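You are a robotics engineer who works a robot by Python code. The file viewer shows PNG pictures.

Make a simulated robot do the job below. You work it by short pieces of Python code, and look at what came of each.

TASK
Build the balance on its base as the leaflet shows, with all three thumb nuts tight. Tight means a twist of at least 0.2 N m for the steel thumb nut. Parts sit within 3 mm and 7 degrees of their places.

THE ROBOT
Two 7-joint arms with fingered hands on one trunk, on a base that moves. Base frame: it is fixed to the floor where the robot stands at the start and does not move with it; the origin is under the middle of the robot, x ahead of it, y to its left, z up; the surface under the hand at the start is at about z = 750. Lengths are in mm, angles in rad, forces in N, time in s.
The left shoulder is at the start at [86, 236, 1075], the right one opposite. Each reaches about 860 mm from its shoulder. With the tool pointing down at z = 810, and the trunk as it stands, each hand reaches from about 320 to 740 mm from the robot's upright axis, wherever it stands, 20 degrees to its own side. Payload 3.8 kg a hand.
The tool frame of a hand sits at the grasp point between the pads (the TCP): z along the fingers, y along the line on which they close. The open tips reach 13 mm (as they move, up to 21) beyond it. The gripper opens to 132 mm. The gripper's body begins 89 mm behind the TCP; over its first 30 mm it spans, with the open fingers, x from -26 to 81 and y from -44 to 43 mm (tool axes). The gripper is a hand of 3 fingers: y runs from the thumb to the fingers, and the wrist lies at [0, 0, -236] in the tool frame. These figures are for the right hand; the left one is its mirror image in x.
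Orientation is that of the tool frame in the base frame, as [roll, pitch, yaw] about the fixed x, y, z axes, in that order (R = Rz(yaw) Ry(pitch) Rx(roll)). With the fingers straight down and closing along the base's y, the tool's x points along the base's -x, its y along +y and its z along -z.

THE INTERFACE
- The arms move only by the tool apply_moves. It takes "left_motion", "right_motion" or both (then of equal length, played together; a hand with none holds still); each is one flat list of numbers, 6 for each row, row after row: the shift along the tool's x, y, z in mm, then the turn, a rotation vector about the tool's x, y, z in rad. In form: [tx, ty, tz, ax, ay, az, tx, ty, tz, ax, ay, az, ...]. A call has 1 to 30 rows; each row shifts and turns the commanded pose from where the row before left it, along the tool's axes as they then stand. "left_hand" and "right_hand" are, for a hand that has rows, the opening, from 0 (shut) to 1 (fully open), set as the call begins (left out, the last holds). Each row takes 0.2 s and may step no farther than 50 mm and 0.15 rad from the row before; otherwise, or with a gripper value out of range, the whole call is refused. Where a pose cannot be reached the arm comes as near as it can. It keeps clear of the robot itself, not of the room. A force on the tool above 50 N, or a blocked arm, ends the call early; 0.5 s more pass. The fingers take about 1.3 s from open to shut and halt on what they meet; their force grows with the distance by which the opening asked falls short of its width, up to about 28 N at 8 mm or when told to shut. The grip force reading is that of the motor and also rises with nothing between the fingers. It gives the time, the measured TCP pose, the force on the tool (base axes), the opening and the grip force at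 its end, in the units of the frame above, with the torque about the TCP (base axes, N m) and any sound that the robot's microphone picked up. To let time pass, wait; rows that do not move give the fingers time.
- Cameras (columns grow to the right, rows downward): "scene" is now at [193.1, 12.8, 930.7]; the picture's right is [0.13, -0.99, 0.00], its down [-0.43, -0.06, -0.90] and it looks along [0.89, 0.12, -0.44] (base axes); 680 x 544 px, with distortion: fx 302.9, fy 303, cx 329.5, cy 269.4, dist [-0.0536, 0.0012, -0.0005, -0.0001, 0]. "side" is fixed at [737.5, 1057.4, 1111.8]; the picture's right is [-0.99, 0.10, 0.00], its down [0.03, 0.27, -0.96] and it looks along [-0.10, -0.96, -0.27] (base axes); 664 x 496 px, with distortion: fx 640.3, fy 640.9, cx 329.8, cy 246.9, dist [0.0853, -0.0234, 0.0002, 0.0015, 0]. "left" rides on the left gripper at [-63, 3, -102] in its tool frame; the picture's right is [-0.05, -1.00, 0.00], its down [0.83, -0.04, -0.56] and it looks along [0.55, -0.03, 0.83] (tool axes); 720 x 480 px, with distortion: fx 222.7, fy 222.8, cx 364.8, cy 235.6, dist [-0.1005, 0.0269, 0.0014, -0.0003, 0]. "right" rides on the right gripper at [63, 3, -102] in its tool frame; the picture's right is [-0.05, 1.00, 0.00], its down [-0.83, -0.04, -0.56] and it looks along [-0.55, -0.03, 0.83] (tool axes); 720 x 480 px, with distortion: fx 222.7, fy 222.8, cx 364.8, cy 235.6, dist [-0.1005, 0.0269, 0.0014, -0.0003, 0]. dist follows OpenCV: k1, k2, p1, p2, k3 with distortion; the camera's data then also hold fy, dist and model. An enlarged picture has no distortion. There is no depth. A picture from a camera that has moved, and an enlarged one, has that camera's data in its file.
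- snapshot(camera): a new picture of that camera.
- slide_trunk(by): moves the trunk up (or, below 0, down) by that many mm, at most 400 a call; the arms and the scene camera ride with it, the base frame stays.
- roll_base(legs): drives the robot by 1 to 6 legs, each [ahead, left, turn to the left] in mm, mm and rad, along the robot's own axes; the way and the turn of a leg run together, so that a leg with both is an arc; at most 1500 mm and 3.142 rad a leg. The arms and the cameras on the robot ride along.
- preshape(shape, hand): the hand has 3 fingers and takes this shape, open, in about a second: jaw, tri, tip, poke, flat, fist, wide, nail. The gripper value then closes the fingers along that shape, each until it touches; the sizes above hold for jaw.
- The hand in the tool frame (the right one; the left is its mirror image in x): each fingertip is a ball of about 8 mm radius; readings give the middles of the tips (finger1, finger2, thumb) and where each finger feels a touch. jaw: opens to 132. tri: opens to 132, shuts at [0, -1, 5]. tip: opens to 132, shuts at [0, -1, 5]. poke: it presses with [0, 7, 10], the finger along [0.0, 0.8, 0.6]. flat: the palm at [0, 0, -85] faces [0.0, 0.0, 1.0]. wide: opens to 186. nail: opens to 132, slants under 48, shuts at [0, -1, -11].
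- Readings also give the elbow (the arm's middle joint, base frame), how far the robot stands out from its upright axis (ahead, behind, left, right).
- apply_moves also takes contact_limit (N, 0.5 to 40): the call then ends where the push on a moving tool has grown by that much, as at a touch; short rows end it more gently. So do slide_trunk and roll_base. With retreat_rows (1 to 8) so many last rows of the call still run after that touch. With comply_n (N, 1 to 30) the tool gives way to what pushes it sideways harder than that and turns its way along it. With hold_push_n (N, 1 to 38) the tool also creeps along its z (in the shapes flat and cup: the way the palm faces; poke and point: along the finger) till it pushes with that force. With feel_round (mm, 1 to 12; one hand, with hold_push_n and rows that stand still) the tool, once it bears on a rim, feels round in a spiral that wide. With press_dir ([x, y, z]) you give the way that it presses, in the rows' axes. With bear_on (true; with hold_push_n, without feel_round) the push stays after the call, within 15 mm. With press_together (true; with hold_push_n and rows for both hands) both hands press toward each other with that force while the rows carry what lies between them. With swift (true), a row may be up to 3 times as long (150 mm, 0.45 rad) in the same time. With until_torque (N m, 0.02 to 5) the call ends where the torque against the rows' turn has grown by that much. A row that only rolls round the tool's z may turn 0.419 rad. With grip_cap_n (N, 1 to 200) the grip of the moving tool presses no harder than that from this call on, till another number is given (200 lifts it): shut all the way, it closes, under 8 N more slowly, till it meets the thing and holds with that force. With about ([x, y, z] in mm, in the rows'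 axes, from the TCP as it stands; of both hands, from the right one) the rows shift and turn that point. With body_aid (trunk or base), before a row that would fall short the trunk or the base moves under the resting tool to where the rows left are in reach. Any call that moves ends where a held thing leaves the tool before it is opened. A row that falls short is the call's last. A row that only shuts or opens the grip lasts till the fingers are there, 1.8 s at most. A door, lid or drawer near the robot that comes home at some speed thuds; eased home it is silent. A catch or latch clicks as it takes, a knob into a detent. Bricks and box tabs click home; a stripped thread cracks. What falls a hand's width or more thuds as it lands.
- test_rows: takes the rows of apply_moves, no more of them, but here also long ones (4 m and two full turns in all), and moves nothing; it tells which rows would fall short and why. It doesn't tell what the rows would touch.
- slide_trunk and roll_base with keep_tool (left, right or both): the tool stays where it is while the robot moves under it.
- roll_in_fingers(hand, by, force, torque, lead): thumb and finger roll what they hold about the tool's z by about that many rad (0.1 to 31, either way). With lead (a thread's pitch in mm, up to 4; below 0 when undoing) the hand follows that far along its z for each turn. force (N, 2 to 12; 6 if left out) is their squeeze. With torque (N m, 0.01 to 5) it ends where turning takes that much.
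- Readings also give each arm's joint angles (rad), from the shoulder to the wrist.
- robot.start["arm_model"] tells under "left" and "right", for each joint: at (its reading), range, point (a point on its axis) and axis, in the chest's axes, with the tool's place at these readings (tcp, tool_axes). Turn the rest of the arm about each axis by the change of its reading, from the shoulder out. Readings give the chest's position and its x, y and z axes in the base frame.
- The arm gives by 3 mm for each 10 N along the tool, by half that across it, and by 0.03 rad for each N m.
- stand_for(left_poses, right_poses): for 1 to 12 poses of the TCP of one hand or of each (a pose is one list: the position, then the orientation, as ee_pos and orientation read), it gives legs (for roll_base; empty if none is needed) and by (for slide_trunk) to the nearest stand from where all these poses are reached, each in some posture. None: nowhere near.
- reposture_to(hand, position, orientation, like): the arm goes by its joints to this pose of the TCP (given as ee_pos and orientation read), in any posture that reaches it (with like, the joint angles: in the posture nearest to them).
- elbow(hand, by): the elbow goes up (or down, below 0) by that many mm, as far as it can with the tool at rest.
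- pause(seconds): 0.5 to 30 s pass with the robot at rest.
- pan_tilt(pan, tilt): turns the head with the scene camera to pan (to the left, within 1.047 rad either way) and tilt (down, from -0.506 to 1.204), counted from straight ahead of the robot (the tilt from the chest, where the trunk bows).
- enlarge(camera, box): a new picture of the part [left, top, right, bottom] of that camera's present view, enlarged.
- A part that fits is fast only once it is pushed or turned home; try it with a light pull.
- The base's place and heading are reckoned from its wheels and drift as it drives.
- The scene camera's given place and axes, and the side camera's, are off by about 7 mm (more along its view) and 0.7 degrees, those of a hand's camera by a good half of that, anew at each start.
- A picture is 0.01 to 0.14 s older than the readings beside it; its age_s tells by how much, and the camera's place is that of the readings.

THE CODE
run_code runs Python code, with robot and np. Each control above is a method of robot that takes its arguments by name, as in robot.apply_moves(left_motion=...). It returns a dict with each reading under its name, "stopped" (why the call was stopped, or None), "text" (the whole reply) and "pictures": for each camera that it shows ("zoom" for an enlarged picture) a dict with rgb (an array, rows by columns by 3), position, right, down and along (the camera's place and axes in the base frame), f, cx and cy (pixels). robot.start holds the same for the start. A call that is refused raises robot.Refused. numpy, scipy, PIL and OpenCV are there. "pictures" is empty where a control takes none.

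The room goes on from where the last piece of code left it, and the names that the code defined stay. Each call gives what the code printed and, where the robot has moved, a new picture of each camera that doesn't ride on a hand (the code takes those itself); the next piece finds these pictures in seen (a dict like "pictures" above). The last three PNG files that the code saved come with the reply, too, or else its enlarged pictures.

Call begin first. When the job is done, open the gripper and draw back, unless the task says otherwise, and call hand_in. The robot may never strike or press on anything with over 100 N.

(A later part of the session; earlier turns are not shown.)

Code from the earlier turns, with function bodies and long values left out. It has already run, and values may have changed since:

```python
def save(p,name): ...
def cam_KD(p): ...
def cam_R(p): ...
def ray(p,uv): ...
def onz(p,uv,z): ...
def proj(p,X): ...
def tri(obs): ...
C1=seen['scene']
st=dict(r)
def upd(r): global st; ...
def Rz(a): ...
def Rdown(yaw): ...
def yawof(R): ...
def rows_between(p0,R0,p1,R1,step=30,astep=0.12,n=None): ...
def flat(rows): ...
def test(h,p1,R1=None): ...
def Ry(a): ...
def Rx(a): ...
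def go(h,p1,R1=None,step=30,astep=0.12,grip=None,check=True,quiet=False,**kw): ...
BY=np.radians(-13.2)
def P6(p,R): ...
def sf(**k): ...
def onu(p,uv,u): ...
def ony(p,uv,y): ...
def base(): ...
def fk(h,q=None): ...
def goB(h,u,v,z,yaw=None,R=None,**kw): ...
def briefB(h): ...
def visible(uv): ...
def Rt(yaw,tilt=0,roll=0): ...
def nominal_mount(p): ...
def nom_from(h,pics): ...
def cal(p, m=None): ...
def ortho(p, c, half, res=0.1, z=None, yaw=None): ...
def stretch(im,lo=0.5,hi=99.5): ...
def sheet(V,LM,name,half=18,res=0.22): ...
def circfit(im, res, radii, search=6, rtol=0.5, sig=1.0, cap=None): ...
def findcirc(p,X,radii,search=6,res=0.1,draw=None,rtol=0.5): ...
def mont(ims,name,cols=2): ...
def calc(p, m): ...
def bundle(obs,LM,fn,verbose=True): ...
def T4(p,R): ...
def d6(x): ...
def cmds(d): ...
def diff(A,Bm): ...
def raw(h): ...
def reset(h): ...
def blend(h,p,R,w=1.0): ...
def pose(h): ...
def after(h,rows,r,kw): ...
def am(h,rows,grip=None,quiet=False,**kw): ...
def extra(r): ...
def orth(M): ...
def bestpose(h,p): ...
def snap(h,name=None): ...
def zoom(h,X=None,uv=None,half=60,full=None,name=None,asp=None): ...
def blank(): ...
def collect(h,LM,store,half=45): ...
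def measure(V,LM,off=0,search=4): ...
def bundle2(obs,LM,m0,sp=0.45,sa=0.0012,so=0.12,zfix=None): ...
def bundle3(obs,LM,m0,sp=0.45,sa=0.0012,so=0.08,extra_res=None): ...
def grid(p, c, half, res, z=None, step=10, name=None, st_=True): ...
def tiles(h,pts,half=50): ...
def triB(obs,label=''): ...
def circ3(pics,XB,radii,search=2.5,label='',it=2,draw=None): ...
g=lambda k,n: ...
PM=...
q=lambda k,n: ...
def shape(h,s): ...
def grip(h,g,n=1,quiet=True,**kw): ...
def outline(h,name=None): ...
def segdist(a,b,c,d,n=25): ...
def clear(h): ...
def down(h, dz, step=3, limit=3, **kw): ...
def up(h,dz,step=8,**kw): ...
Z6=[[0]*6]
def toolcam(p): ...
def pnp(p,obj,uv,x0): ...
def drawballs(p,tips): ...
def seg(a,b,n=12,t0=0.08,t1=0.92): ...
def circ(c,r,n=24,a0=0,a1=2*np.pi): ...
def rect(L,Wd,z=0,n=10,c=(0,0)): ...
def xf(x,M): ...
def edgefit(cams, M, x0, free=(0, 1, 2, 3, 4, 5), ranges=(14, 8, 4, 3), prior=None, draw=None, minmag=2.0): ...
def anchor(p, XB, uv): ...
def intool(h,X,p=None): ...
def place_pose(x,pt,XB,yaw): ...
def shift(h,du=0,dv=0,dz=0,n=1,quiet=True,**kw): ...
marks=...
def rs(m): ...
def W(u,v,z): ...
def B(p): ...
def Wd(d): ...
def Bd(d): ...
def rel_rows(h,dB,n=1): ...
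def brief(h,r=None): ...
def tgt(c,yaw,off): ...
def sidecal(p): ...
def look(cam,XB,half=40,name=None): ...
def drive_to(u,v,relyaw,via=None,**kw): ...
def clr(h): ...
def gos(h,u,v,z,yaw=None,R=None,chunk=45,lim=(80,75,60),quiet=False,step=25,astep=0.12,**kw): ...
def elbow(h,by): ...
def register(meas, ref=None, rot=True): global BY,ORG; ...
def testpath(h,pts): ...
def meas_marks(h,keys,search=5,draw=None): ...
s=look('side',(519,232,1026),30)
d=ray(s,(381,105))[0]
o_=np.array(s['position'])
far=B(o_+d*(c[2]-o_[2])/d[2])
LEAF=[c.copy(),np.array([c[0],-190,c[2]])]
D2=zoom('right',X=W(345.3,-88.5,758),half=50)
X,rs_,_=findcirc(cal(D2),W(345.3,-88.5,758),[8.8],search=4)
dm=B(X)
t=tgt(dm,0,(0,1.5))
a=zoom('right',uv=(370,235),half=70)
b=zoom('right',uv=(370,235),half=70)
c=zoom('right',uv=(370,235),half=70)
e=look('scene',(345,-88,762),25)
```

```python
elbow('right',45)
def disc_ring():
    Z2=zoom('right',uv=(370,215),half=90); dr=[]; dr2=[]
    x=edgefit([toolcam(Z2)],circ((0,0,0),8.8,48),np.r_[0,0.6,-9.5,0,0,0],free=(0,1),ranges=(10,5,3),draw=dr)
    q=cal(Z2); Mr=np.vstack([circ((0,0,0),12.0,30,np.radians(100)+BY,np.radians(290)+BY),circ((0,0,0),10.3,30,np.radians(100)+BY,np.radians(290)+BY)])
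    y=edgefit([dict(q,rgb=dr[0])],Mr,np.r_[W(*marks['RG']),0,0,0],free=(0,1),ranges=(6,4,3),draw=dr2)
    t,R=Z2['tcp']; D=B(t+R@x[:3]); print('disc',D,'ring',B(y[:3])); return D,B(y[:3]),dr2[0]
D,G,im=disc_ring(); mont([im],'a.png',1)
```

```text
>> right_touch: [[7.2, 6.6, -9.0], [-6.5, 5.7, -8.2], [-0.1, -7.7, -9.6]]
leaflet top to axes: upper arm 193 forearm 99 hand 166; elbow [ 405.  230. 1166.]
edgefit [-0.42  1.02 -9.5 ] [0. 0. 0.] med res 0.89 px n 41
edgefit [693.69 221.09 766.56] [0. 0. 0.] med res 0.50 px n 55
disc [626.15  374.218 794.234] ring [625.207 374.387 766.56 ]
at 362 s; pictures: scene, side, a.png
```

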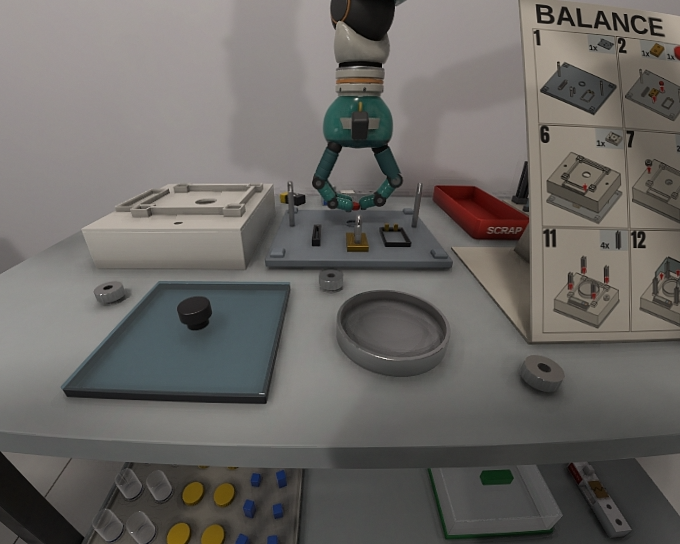

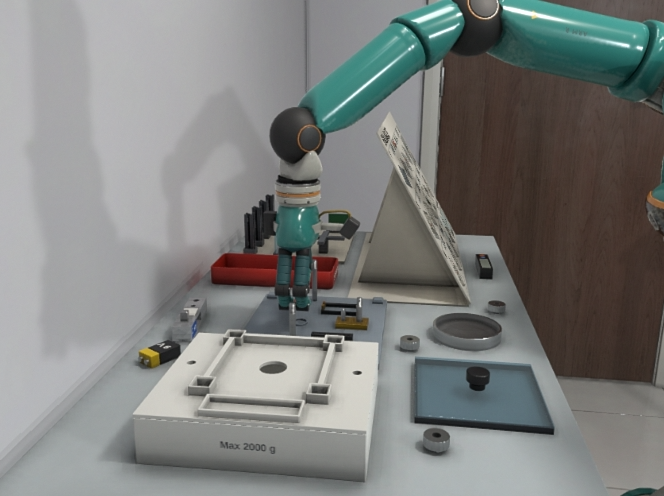

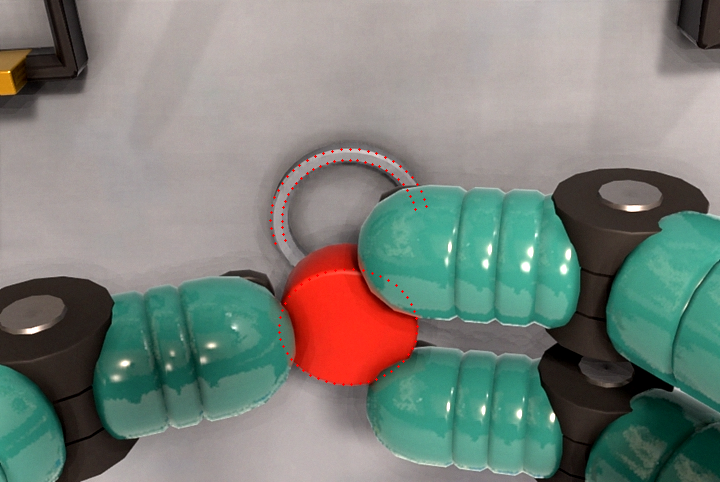

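```python
shift('right',-0.55,0.15,-10,n=2); shift('right',0,0,-7,n=2)
r=down('right',9,step=0.8,limit=2.5); print(clear('right'))
a=zoom('right',uv=(370,225),half=70); e=look('scene',(625,375,770),22); s=look('side',(625,375,770),20)
mont([a['rgb'],e['rgb']],'a.png',2)
```

```text
right B=[625.7 374.7 763.6] raw=[625.7 374.7 763.6] yaw=-0.2 tilt=0.3 FB=[0.1 0.6 1.6] TB=[-0.02  0.01  0.01] w=8.4 gf=3.3 STOP
   >> right_touch: [[7.2, 5.6, -8.1], [-6.2, 6.2, -9.4], [-0.9, -7.8, -8.9]] | stopped in row 10 (right hand): the force on the tool changed by as much as was asked; the commanded pose now lies on the row's line, as far along as the tool got
leaflet top to axes: upper arm 158 forearm 69 hand 167; elbow [ 417.  203. 1131.]
at 367 s; pictures: scene, side, a.png
```

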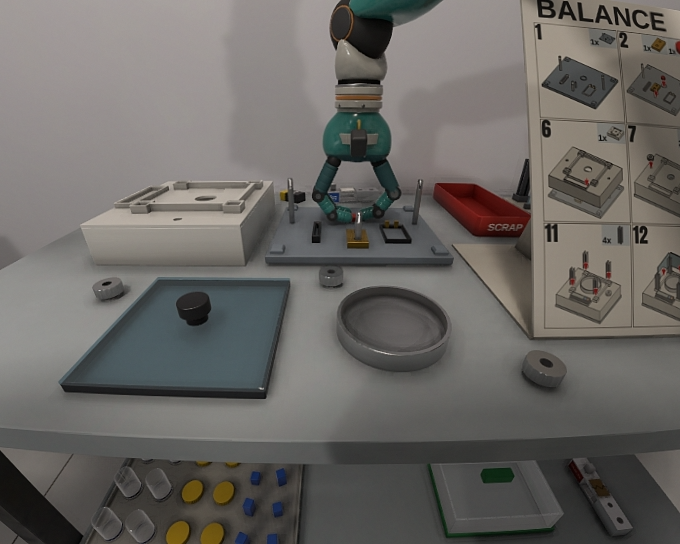

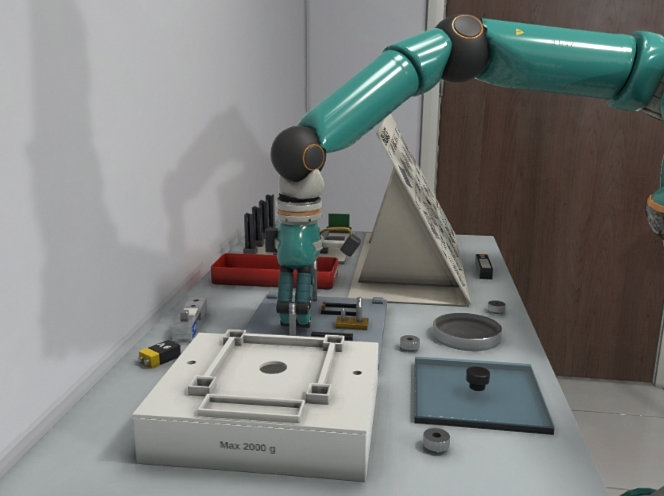

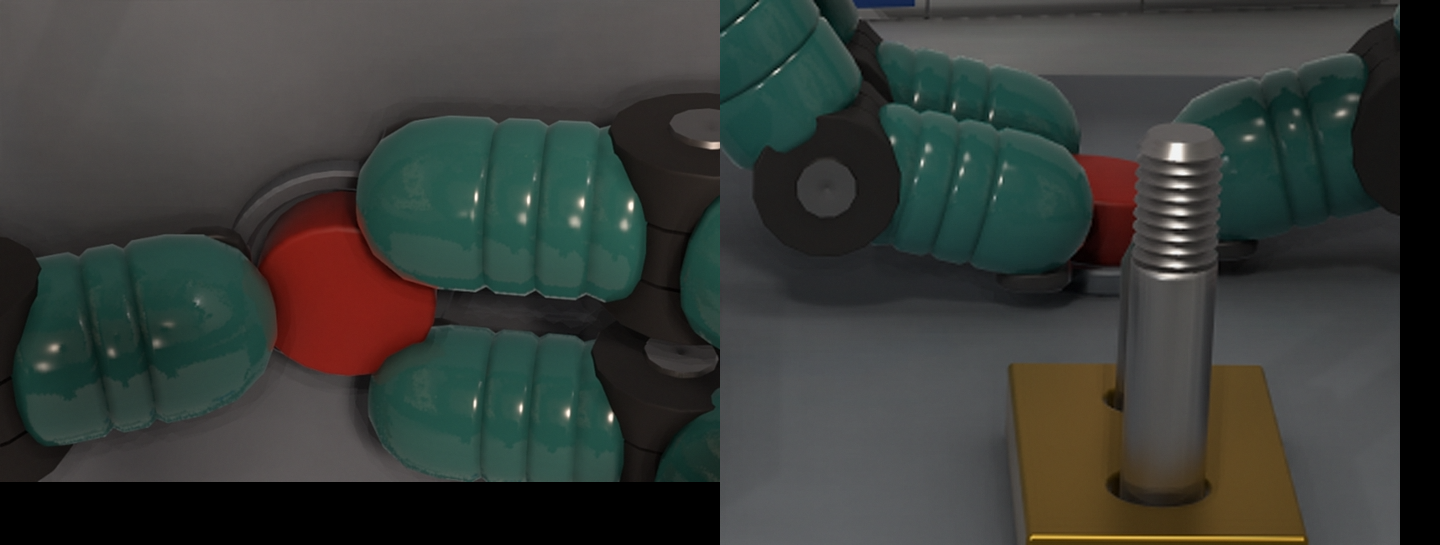

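```python
grip('right',20/132,quiet=False)
up('right',12,step=4); grip('right',45/132); up('right',45,step=10)
a=zoom('right',X=W(624.7,374.6,768),half=45); s=look('side',(625,375,768),16)
mont([a['rgb'],s['rgb']],'a.png',2)
```

```text
right B=[625.7 374.7 763.6] raw=[625.7 374.6 763.3] yaw=-0.2 tilt=0.2 FB=[-0.   0.1  0.8] TB=[-0.03  0.02  0.01] w=19.8 gf=0.1
   >> left_mean force: [0.13, 0.08, 0.0] | right_mean force: [0.0, -0.02, 0.54]
right B=[625.2 374.6 775.8] raw=[624.8 374.4 776. ] yaw=-0.2 tilt=0.3 FB=[-0.6  1.2  0.3] TB=[-0.01  0.01 -0.01] w=20.4 gf=0.0
right B=[625.3 374.4 821.1] raw=[625.4 374.1 821.8] yaw=-0.2 tilt=0.3 FB=[-0.5  0.9 -0.6] TB=[0.01 0.03 0.01] w=47.7 gf=0.0
at 371 s; pictures: scene, side, a.png
```

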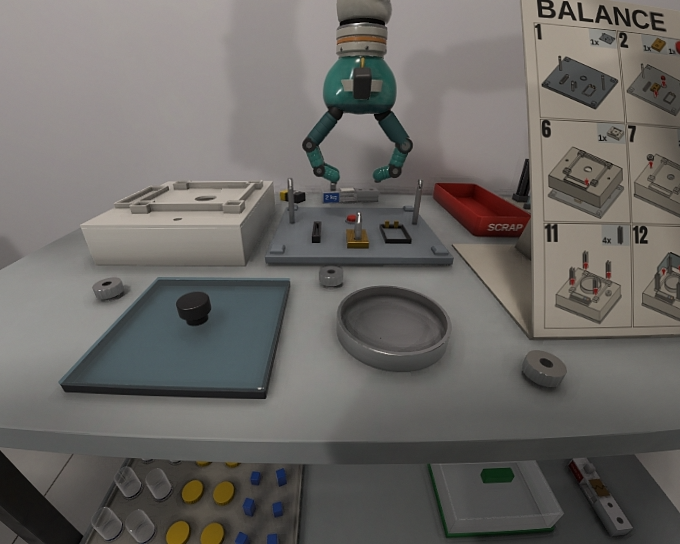

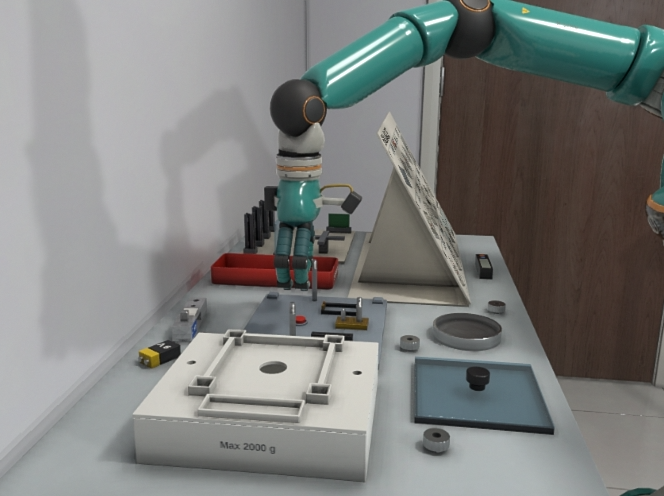

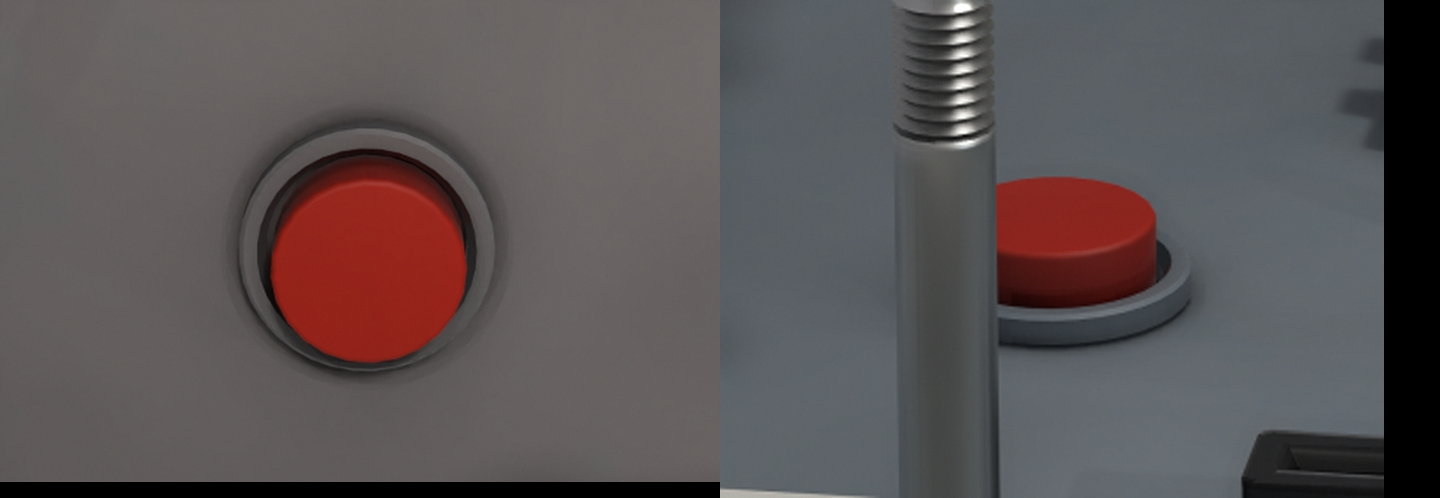

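```python
gos('right',600,385,1020,0); shape('right','jaw'); grip('right',70/132)
r=drive_to(75,255,15); brief('right'); print(clear('right'))
gos('right',680,300,1020,0)
gos('right',690,-60,1000,0)
gos('right',660,-150,960,0)
f=snap('right','b.png'); K1=zoom('right',X=W(632,-160,780),half=60,name='a.png')
```

```text
right B=[ 600.   385.  1020.1] raw=[ 599.8  385.  1021.1] yaw=0.0 tilt=0.2 FB=[ 0.3 -0.  -0.5] TB=[0.02 0.   0.  ] w=47.7 gf=0.0
   min clearance [209. 130. 162.] now [279. 244. 163.] elbow [ 376.  187. 1252.]
base [ 74.024 252.692] rel heading 15.319769287957486 None
right B=[ 649.7  388.4 1020.5] raw=[ 649.7  388.4 1020.5] yaw=15.0 tilt=0.1 FB=[-0.5  0.2 -0.6] TB=[-0.03 -0.01  0.  ] w=70.0 gf=0.0
leaflet top to axes: upper arm 224 forearm 235 hand 191; elbow [ 481.  140. 1252.]
right B=[ 679.6  299.6 1020.2] raw=[ 678.4  298.4 1020.7] yaw=0.0 tilt=0.1 FB=[-0.2 -1.1  1. ] TB=[-0.01  0.01 -0.02] w=70.0 gf=0.1
   min clearance [225. 238. 162.] now [227. 242. 162.] elbow [ 490.   66. 1261.]
right B=[ 689.9  -60.  1000.2] raw=[ 688.8  -60.6 1002.4] yaw=0.0 tilt=0.0 FB=[-0.6 -0.6  0.2] TB=[0. 0. 0.] w=70.0 gf=0.1
   min clearance [219. 199. 154.] now [219. 199. 161.] elbow [ 415. -174. 1206.]
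right B=[ 659.9 -150.   960.2] raw=[ 659.  -149.5  962.1] yaw=0.0 tilt=0.1 FB=[ 0.3  0.1 -0.1] TB=[ 0.01 -0.01  0.04] w=70.0 gf=0.1
   min clearance [219. 168. 132.] now [224. 168. 132.] elbow [ 370. -218. 1175.]
at 394 s; pictures: scene, side, b.png, a.png
```

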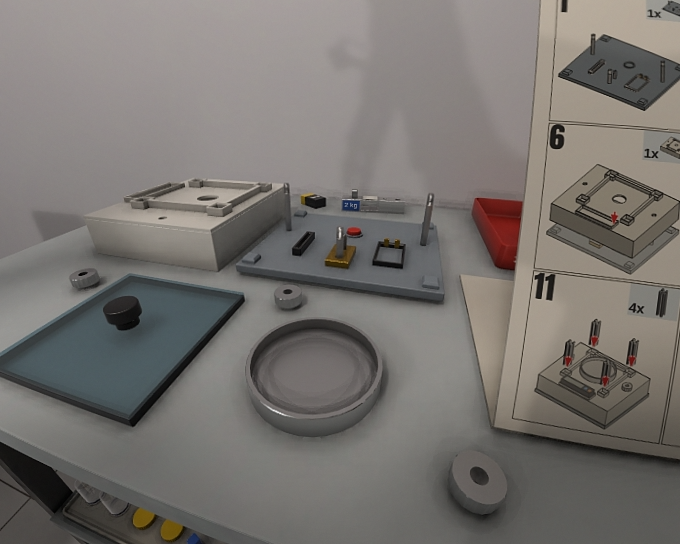

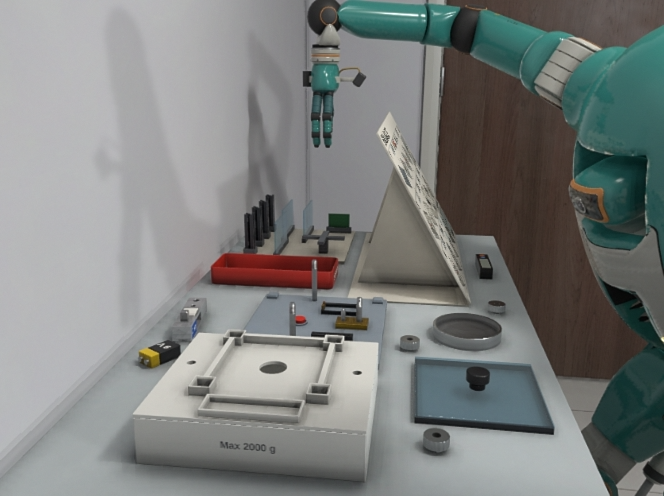

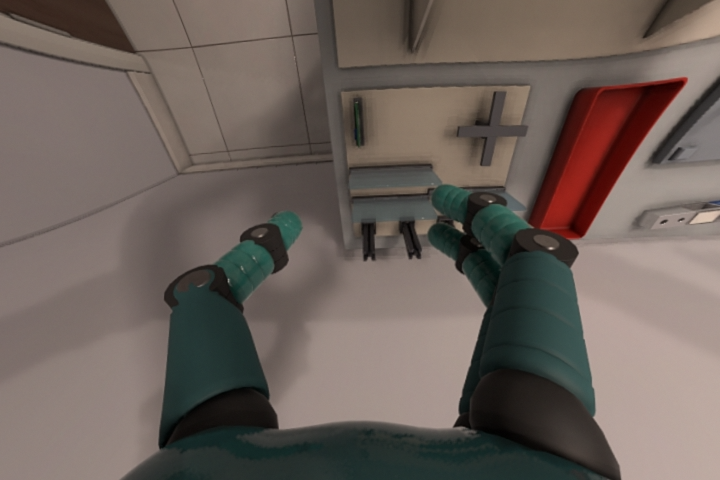

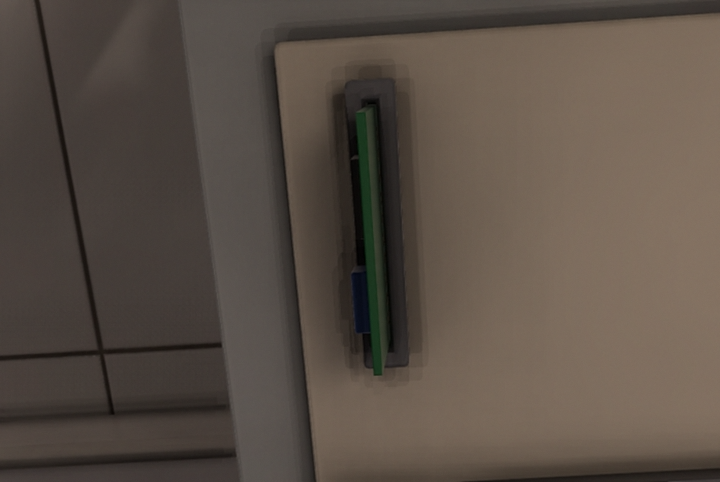

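```python
gos('right',665,-200,900,70)
K2=zoom('right',X=W(632,-160,780),half=60,name='a.png')
s=look('side',(632,-160,775),25,name='b.png')
```

```text
right B=[ 664.9 -200.   900. ] raw=[ 663.5 -200.6  900.6] yaw=70.0 tilt=0.2 FB=[ 0.3  0.1 -0.1] TB=[ 0.04 -0.    0.03] w=70.0 gf=0.1
   min clearance [218. 131. 133.] now [218. 131. 137.] elbow [ 368. -223. 1163.]
at 397 s; pictures: scene, side, a.png, b.png
```

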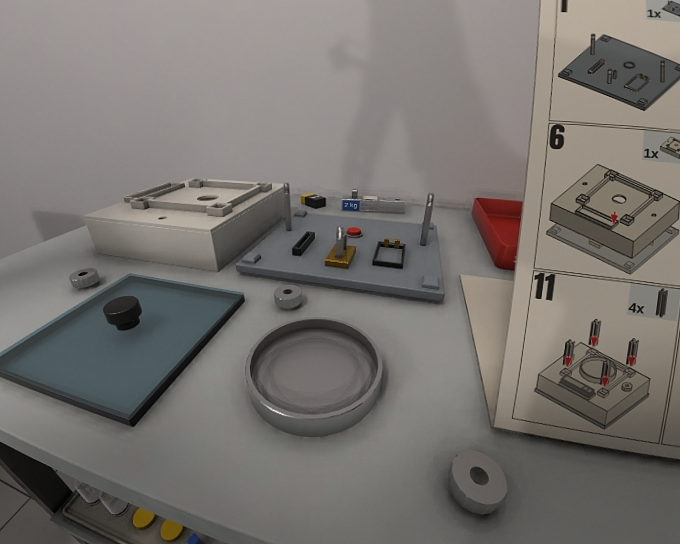

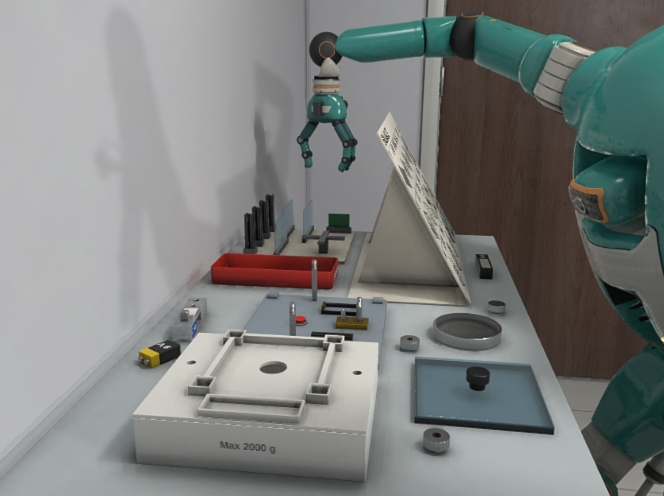

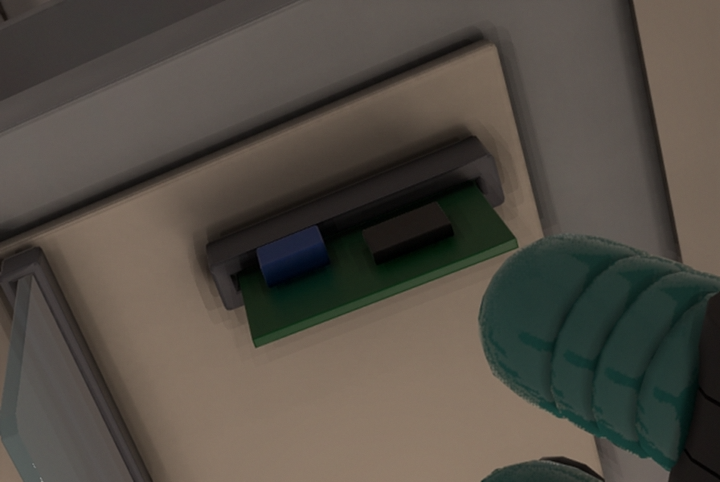

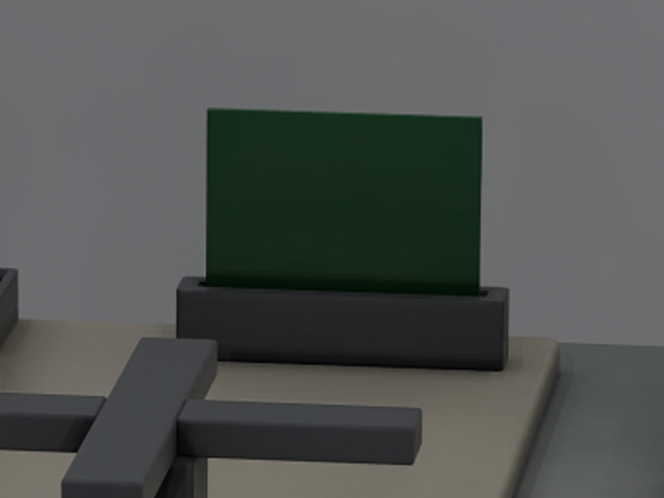

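```python
pf=triB([(K1,(378,375)),(K2,(255,345))],'far top'); pn=triB([(K1,(361,112)),(K2,(517,244))],'near top')
triB([(K1,(378,375)),(s,(208,109))],'far top side');triB([(K1,(361,112)),(s,(482,118))],'near top side')
def onv(p,uv,v):
    q=cal(p); d=Bd(ray(q,uv)[0]); o=B(q['position']); return o+d*(v-o[1])/d[1]
def onu(p,uv,u):
    q=cal(p); d=Bd(ray(q,uv)[0]); o=B(q['position']); return o+d*(u-o[0])/d[0]
vv=(pf[1]+pn[1])/2-0.8
for n,uv in [('chip top root far',(377,264)),('chip top root near',(454,233)),('blue top root far',(267,285)),('blue top root near',(329,264))]: print(n,onv(K2,uv,vv))
for uv in [(178,368-10),(505,369),(505,297)]: print('holder',onv(s,uv,vv+6))
blank()
```

```text
far top [ 652.97 -157.7   797.92] [0.35, 0.35]
near top [ 607.17 -157.51  797.55] [0.37, 0.37]
far top side [ 652.74 -157.72  798.83] [0.3, 0.3]
near top side [ 606.95 -157.56  798.9 ] [0.17, 0.17]
chip top root far [ 629.197 -158.408  786.932]
chip top root near [ 615.333 -158.408  786.623]
blue top root far [ 648.563 -158.408  777.807]
blue top root near [ 636.826 -158.408  779.301]
holder [ 657.289 -152.408  757.192]
holder [ 602.263 -152.408  757.334]
holder [ 602.421 -152.408  769.713]
at 397 s; pictures: a.png
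```

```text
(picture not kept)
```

```python
print(onu(C1,(470,104),528), onu(C1,(54,97),528), onu(C1,(523,401),379))
gos('right',655,-157.1,900,0); grip('right',30/132)
elbow('right',80)
gos('right',645,-157.1,850,0)
```

```text
[ 528.    -182.544 1021.511] [ 528.     233.57  1022.576] [ 379.    -180.228  763.231]
right B=[ 655.  -157.1  900. ] raw=[ 654.8 -157.2  899.5] yaw=-0.0 tilt=0.3 FB=[-0.2  0.1  0.3] TB=[ 0.   -0.01  0.02] w=70.0 gf=0.1
   min clearance [219. 129. 127.] now [220. 129. 127.] elbow [ 366. -224. 1163.]
   >> right hand out of reach, approached as far as the arm can: row 1
leaflet top to axes: upper arm 224 forearm 131 hand 126; elbow [ 365. -226. 1167.]
right B=[ 644.8 -157.   850. ] raw=[ 642.9 -155.2  849.5] yaw=-0.0 tilt=0.3 FB=[-0.8  0.6 -0.1] TB=[-0.02 -0.    0.01] w=30.7 gf=0.0
   min clearance [222.  96. 115.] now [222.  96. 115.] elbow [ 363. -228. 1161.]
at 405 s; pictures: scene, side
```

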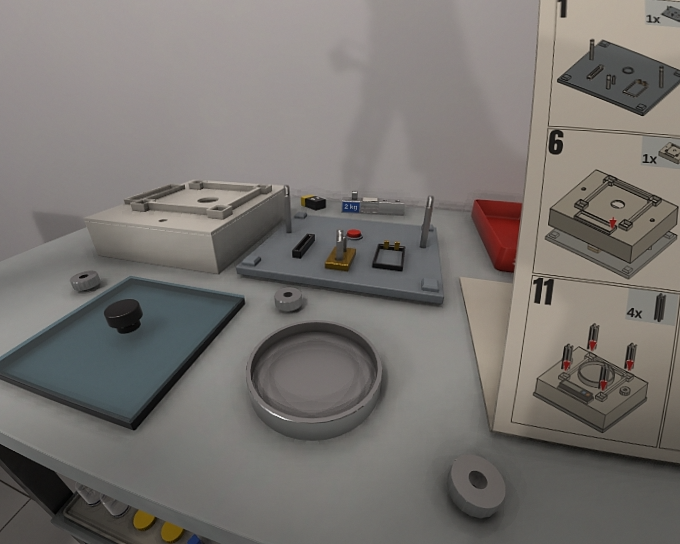

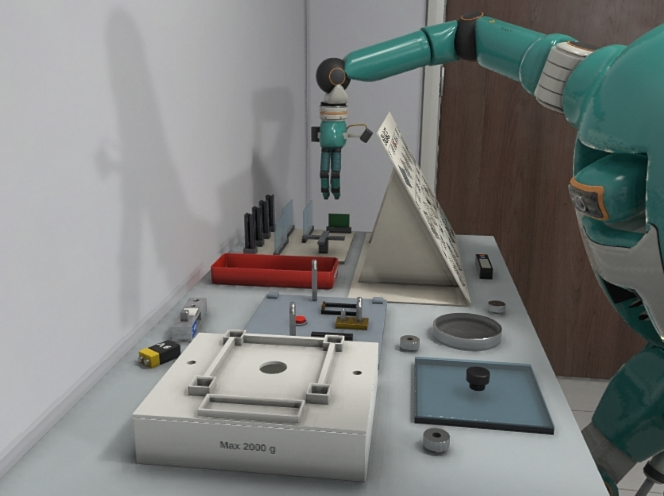

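```python
print(st['right_joint angles']); LEAF[1][1]=-185
gos('right',631,-157.1,825,0,lim=(80,55,60),chunk=15)
K3=zoom('right',X=W(630,-157.6,798.5),half=70); dr=[]
x=edgefit([cal(K3)],rect(46,1.6,n=14)[[*range(0,14),*range(28,42),20,21,48,49]],np.r_[W(630,-157.6,798.5),0,0,BY],free=(0,1,5),ranges=(8,4,3),draw=dr); print(B(x[:3]),np.degrees(x[5]-BY))
s=look('side',(560,-170,1050),45)
mont([dr[0],s['rgb']],'a.png',2)
```

```text
[2.196, 1.888, -1.991, 1.614, 1.829, -1.292, -1.213]
right B=[ 630.9 -157.1  825. ] raw=[ 629.4 -157.   824.4] yaw=-0.0 tilt=0.2 FB=[ 0.5 -0.3  0. ] TB=[ 0.03  0.02 -0.06] w=30.7 gf=0.0
   min clearance [224.  74. 101.] now [227.  74. 101.] elbow [ 356. -232. 1158.]
edgefit [ 576.67 -298.62  798.5 ] [  0.     0.   -13.45] med res 0.47 px n 32
[ 631.013 -158.3    798.5  ] -0.13285565825067483
at 406 s; pictures: scene, side, a.png
```

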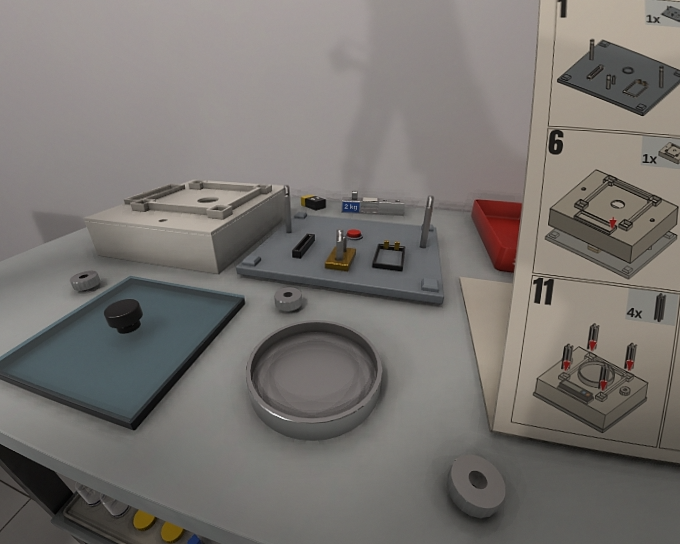

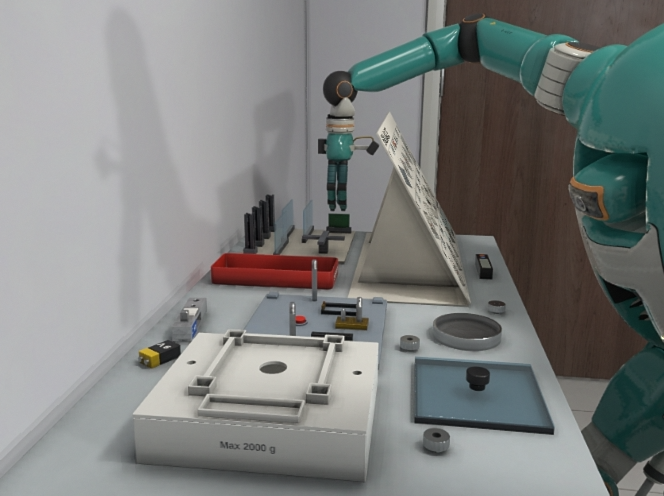

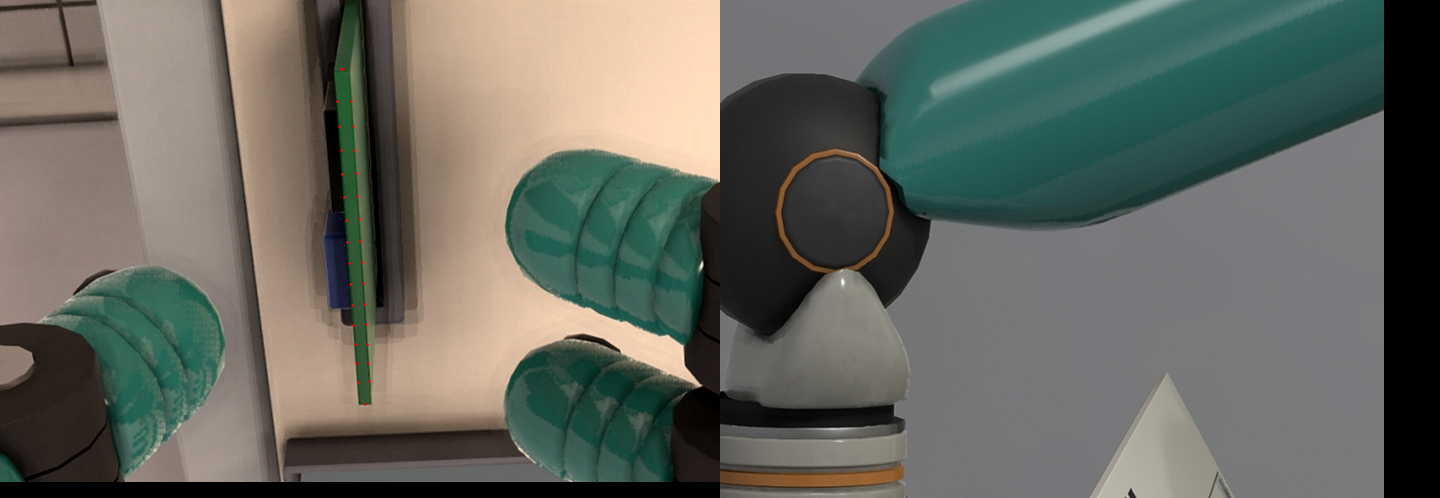

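```python
shift('right',0.8,-0.6,0)
r=down('right',28,step=4,limit=4); print(clear('right'))
r=grip('right',0,n=5,quiet=False,grip_cap_n=10); print(st['right_fingertips'])
a=zoom('right',uv=(360,225),half=90)
r=down('right',-16,step=2,limit=6)
r=up('right',20,step=5); print(st['right_fingertips'])
b=zoom('right',uv=(360,205),half=90); s=look('side',(631,-158,820),25)
mont([a['rgb'],b['rgb'],s['rgb']],'a.png',2)
```

```text
right B=[ 631.5 -157.7  796.8] raw=[ 630.3 -157.7  795.4] yaw=-0.0 tilt=0.2 FB=[0. 0. 0.] TB=[ 0.04 -0.05 -0.02] w=30.7 gf=0.2
leaflet top to axes: upper arm 216 forearm 57 hand 102; elbow [ 367. -228. 1156.]
right B=[ 631.5 -157.7  796.8] raw=[ 630.4 -157.7  795.6] yaw=-0.0 tilt=0.2 FB=[ 0.6 -0.4 -0.2] TB=[ 0.   -0.02  0.02] w=0.1 gf=10.0
   >> left_mean force: [-0.09, 0.01, -0.02] | right_mean force: [0.05, 0.03, 0.06] | right_touch: [[12.1, 0.9, 4.7], [-11.9, 1.3, 4.9], [0.2, -2.5, 4.0]]
[[11.9, 7.3, 5.2], [-13.3, 7.0, 4.7], [0.3, -7.8, 3.6]]
right B=[ 631.5 -157.7  812.7] raw=[ 630.5 -157.   811.5] yaw=-0.1 tilt=0.2 FB=[ 1.   1.1 -0.5] TB=[0.   0.   0.03] w=0.1 gf=10.0
   >> right_touch: [[12.0, 0.6, 4.4], [-11.5, 1.3, 5.1], [0.3, -1.8, 5.3]]
right B=[ 631.4 -157.6  832.8] raw=[ 630.6 -156.9  833.1] yaw=-0.1 tilt=0.2 FB=[ 0.8 -0.   0.5] TB=[0.   0.04 0.04] w=0.1 gf=10.1
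   >> right_touch: [[12.3, 1.0, 4.7], [-10.9, 0.9, 4.5], [-0.5, -1.8, 4.5]]
[[11.9, 7.3, 5.2], [-11.8, 6.3, 5.0], [0.3, -7.8, 3.6]]
at 414 s; pictures: scene, side, a.png
```

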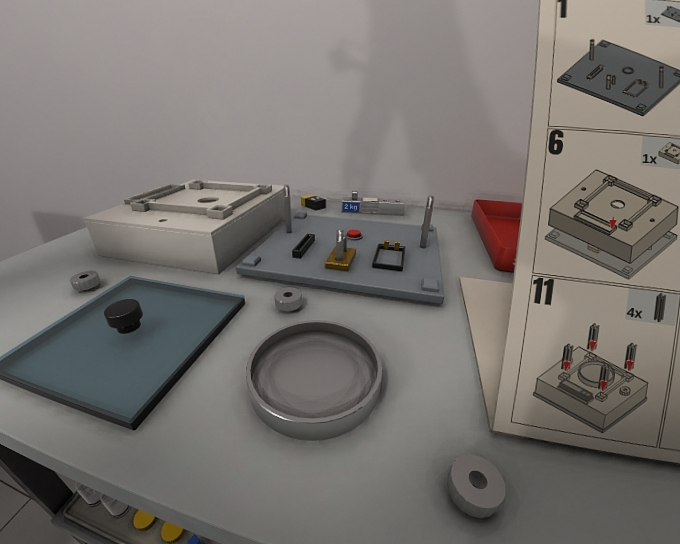

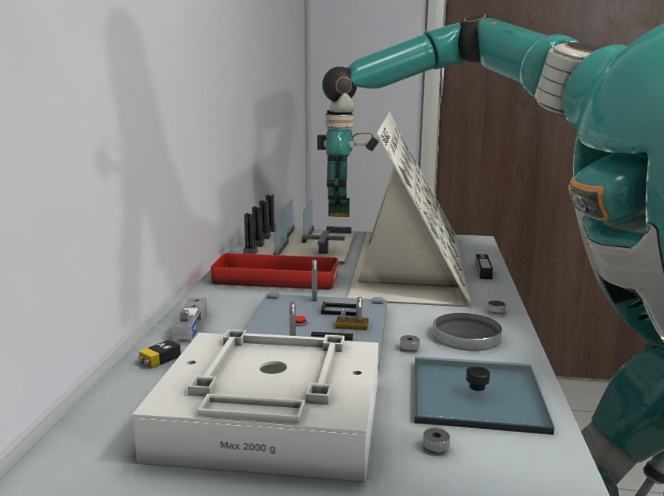

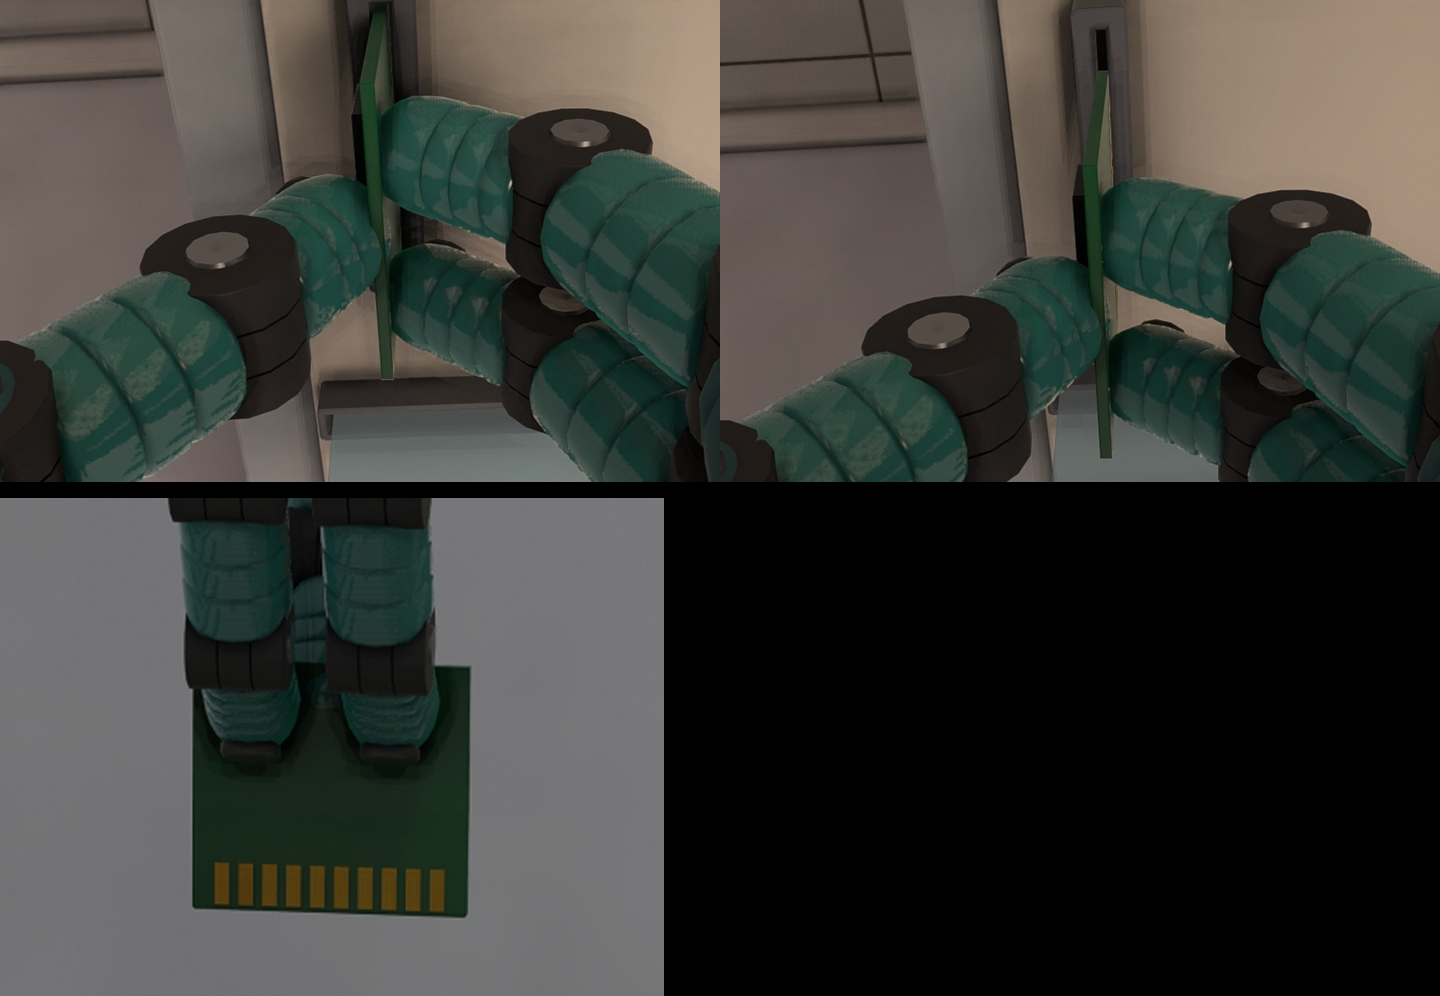

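```python
gos('right',665,-157,850,0,lim=(80,55,60),quiet=True); gos('right',670,-150,940,0,quiet=True)
gos('right',670,330,940,0,chunk=60)
gos('right',590,427,930,0,quiet=True)
gos('right',571.7,427.5,850,0)
a=zoom('right',uv=(360,165),half=110); s=look('side',(571.7,427,800),50); e=look('scene',(571.7,427,800),50)
mont([a['rgb'],s['rgb'],e['rgb']],'a.png',2)
```

```text
right B=[669.8 330.  939.9] raw=[667.8 330.  939.2] yaw=0.0 tilt=0.1 FB=[-0.  -0.7 -0.6] TB=[ 0.01  0.01 -0.01] w=0.1 gf=10.2
   min clearance [165. 157. 140.] now [165. 171. 167.] elbow [ 524.   68. 1191.]
right B=[571.6 427.6 850. ] raw=[570.9 428.5 850.2] yaw=0.0 tilt=0.1 FB=[-0.3 -0.2 -0.5] TB=[-0.01 -0.02  0.01] w=0.1 gf=10.0
   min clearance [145. 118. 195.] now [145. 118. 196.] elbow [ 518.  146. 1165.]
at 432 s; pictures: scene, side, a.png
```

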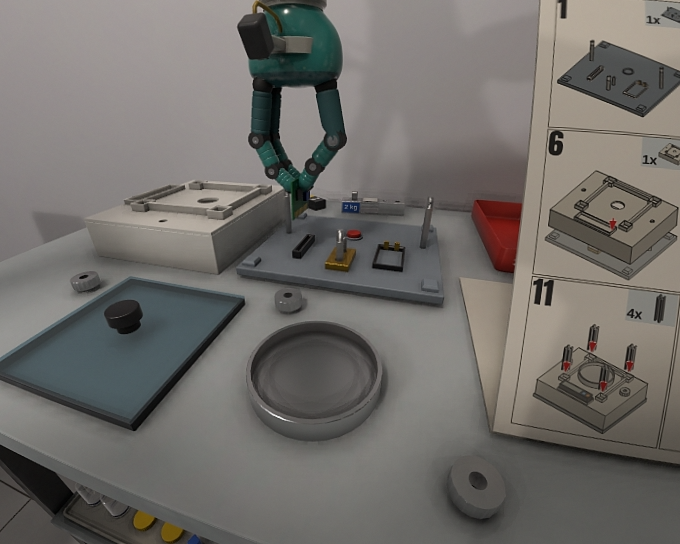

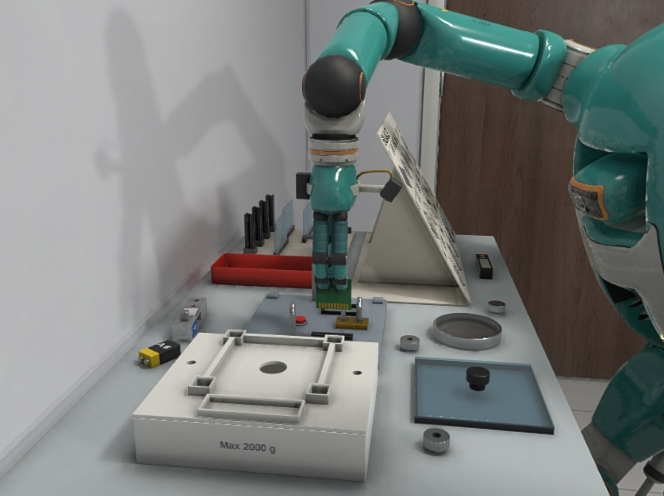

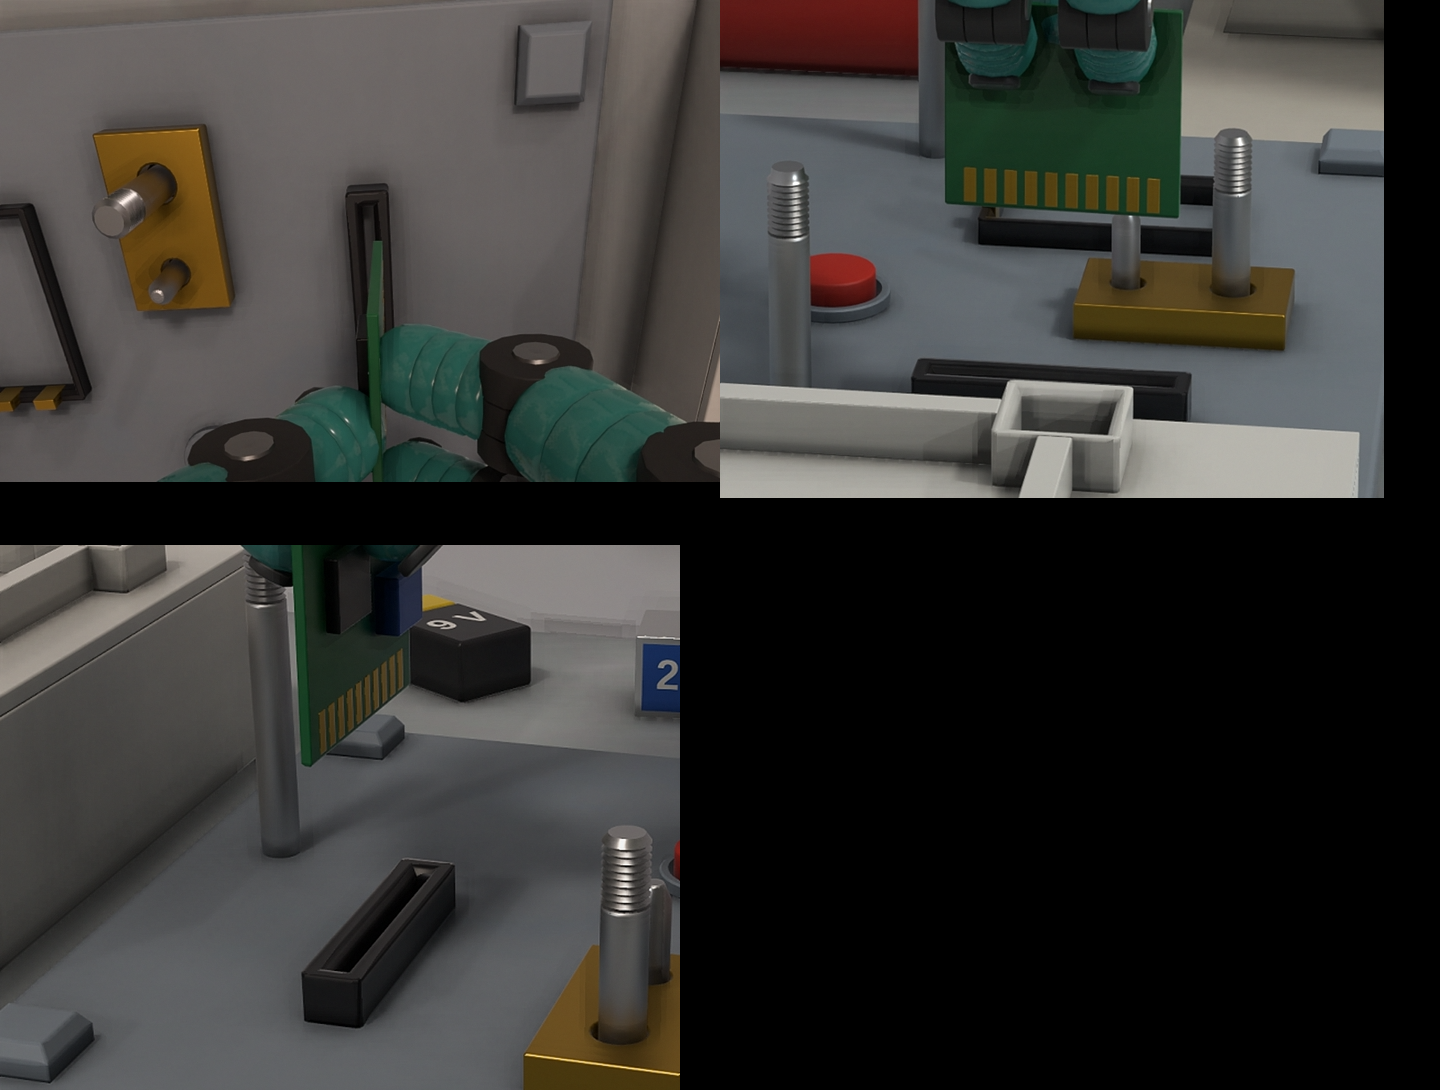

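```python
Ms=np.vstack([seg((-27.3,-5.3,0),(-27.3,5.3,0),8,0.2,0.8),seg((-27.3,-5.3,0),(0,-5.3,0),12),seg((-27.3,5.3,0),(0,5.3,0),12),seg((-25,-2.7,0),(-25,2.7,0),4,0.2,0.8)])
dr=[]; y=edgefit([cal(a)],Ms,np.r_[W(*PM['slot']),0,0,BY],free=(0,1),ranges=(8,4,3),draw=dr); slot=B(y[:3]); print('slot',slot)
print('S0',B(onz(cal(a),(109,217),806.5)),'pin',B(onz(cal(a),(159,295),789)))
nb=triB([(a,(377.5,242)),(s,(458,217))],'near bottom'); nt=triB([(a,(372,318)),(s,(461,12))],'near top')
print('far bottom',onv(s,(227,204),nb[1]+0.8),'near bottom',onv(s,(458,217),nb[1]+0.8))
print('slot ends side',onv(s,(192,375),432.3),onv(s,(470,386),432.3))
b=zoom('right',uv=(360,205),half=90)
print('top edge in tool',[intool('right',onz(cal(b),uv,nt[2]),b).round(2) for uv in [(369,165),(386,457)]])
mont(dr+[b['rgb']],'a.png',2)
```

```text
edgefit [653.11 284.3  772.5 ] [  0.     0.   -13.31] med res 0.45 px n 36
slot [571.158 426.554 772.5  ]
S0 [541.016 375.059 806.5  ] pin [563.385 375.269 789.   ]
near bottom [547.65 429.55 809.13] [0.65, 0.65]
near top [547.72 429.02 850.98] [0.74, 0.74]
far bottom [592.143 430.347 809.541] near bottom [546.948 430.347 809.28 ]
slot ends side [598.901 432.3   773.933] [543.971 432.3   774.889]
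top edge in tool [array([23.58, -0.1 , -0.86]), array([-22.1 ,  -0.54,  -0.88])]
at 432 s; pictures: a.png
```

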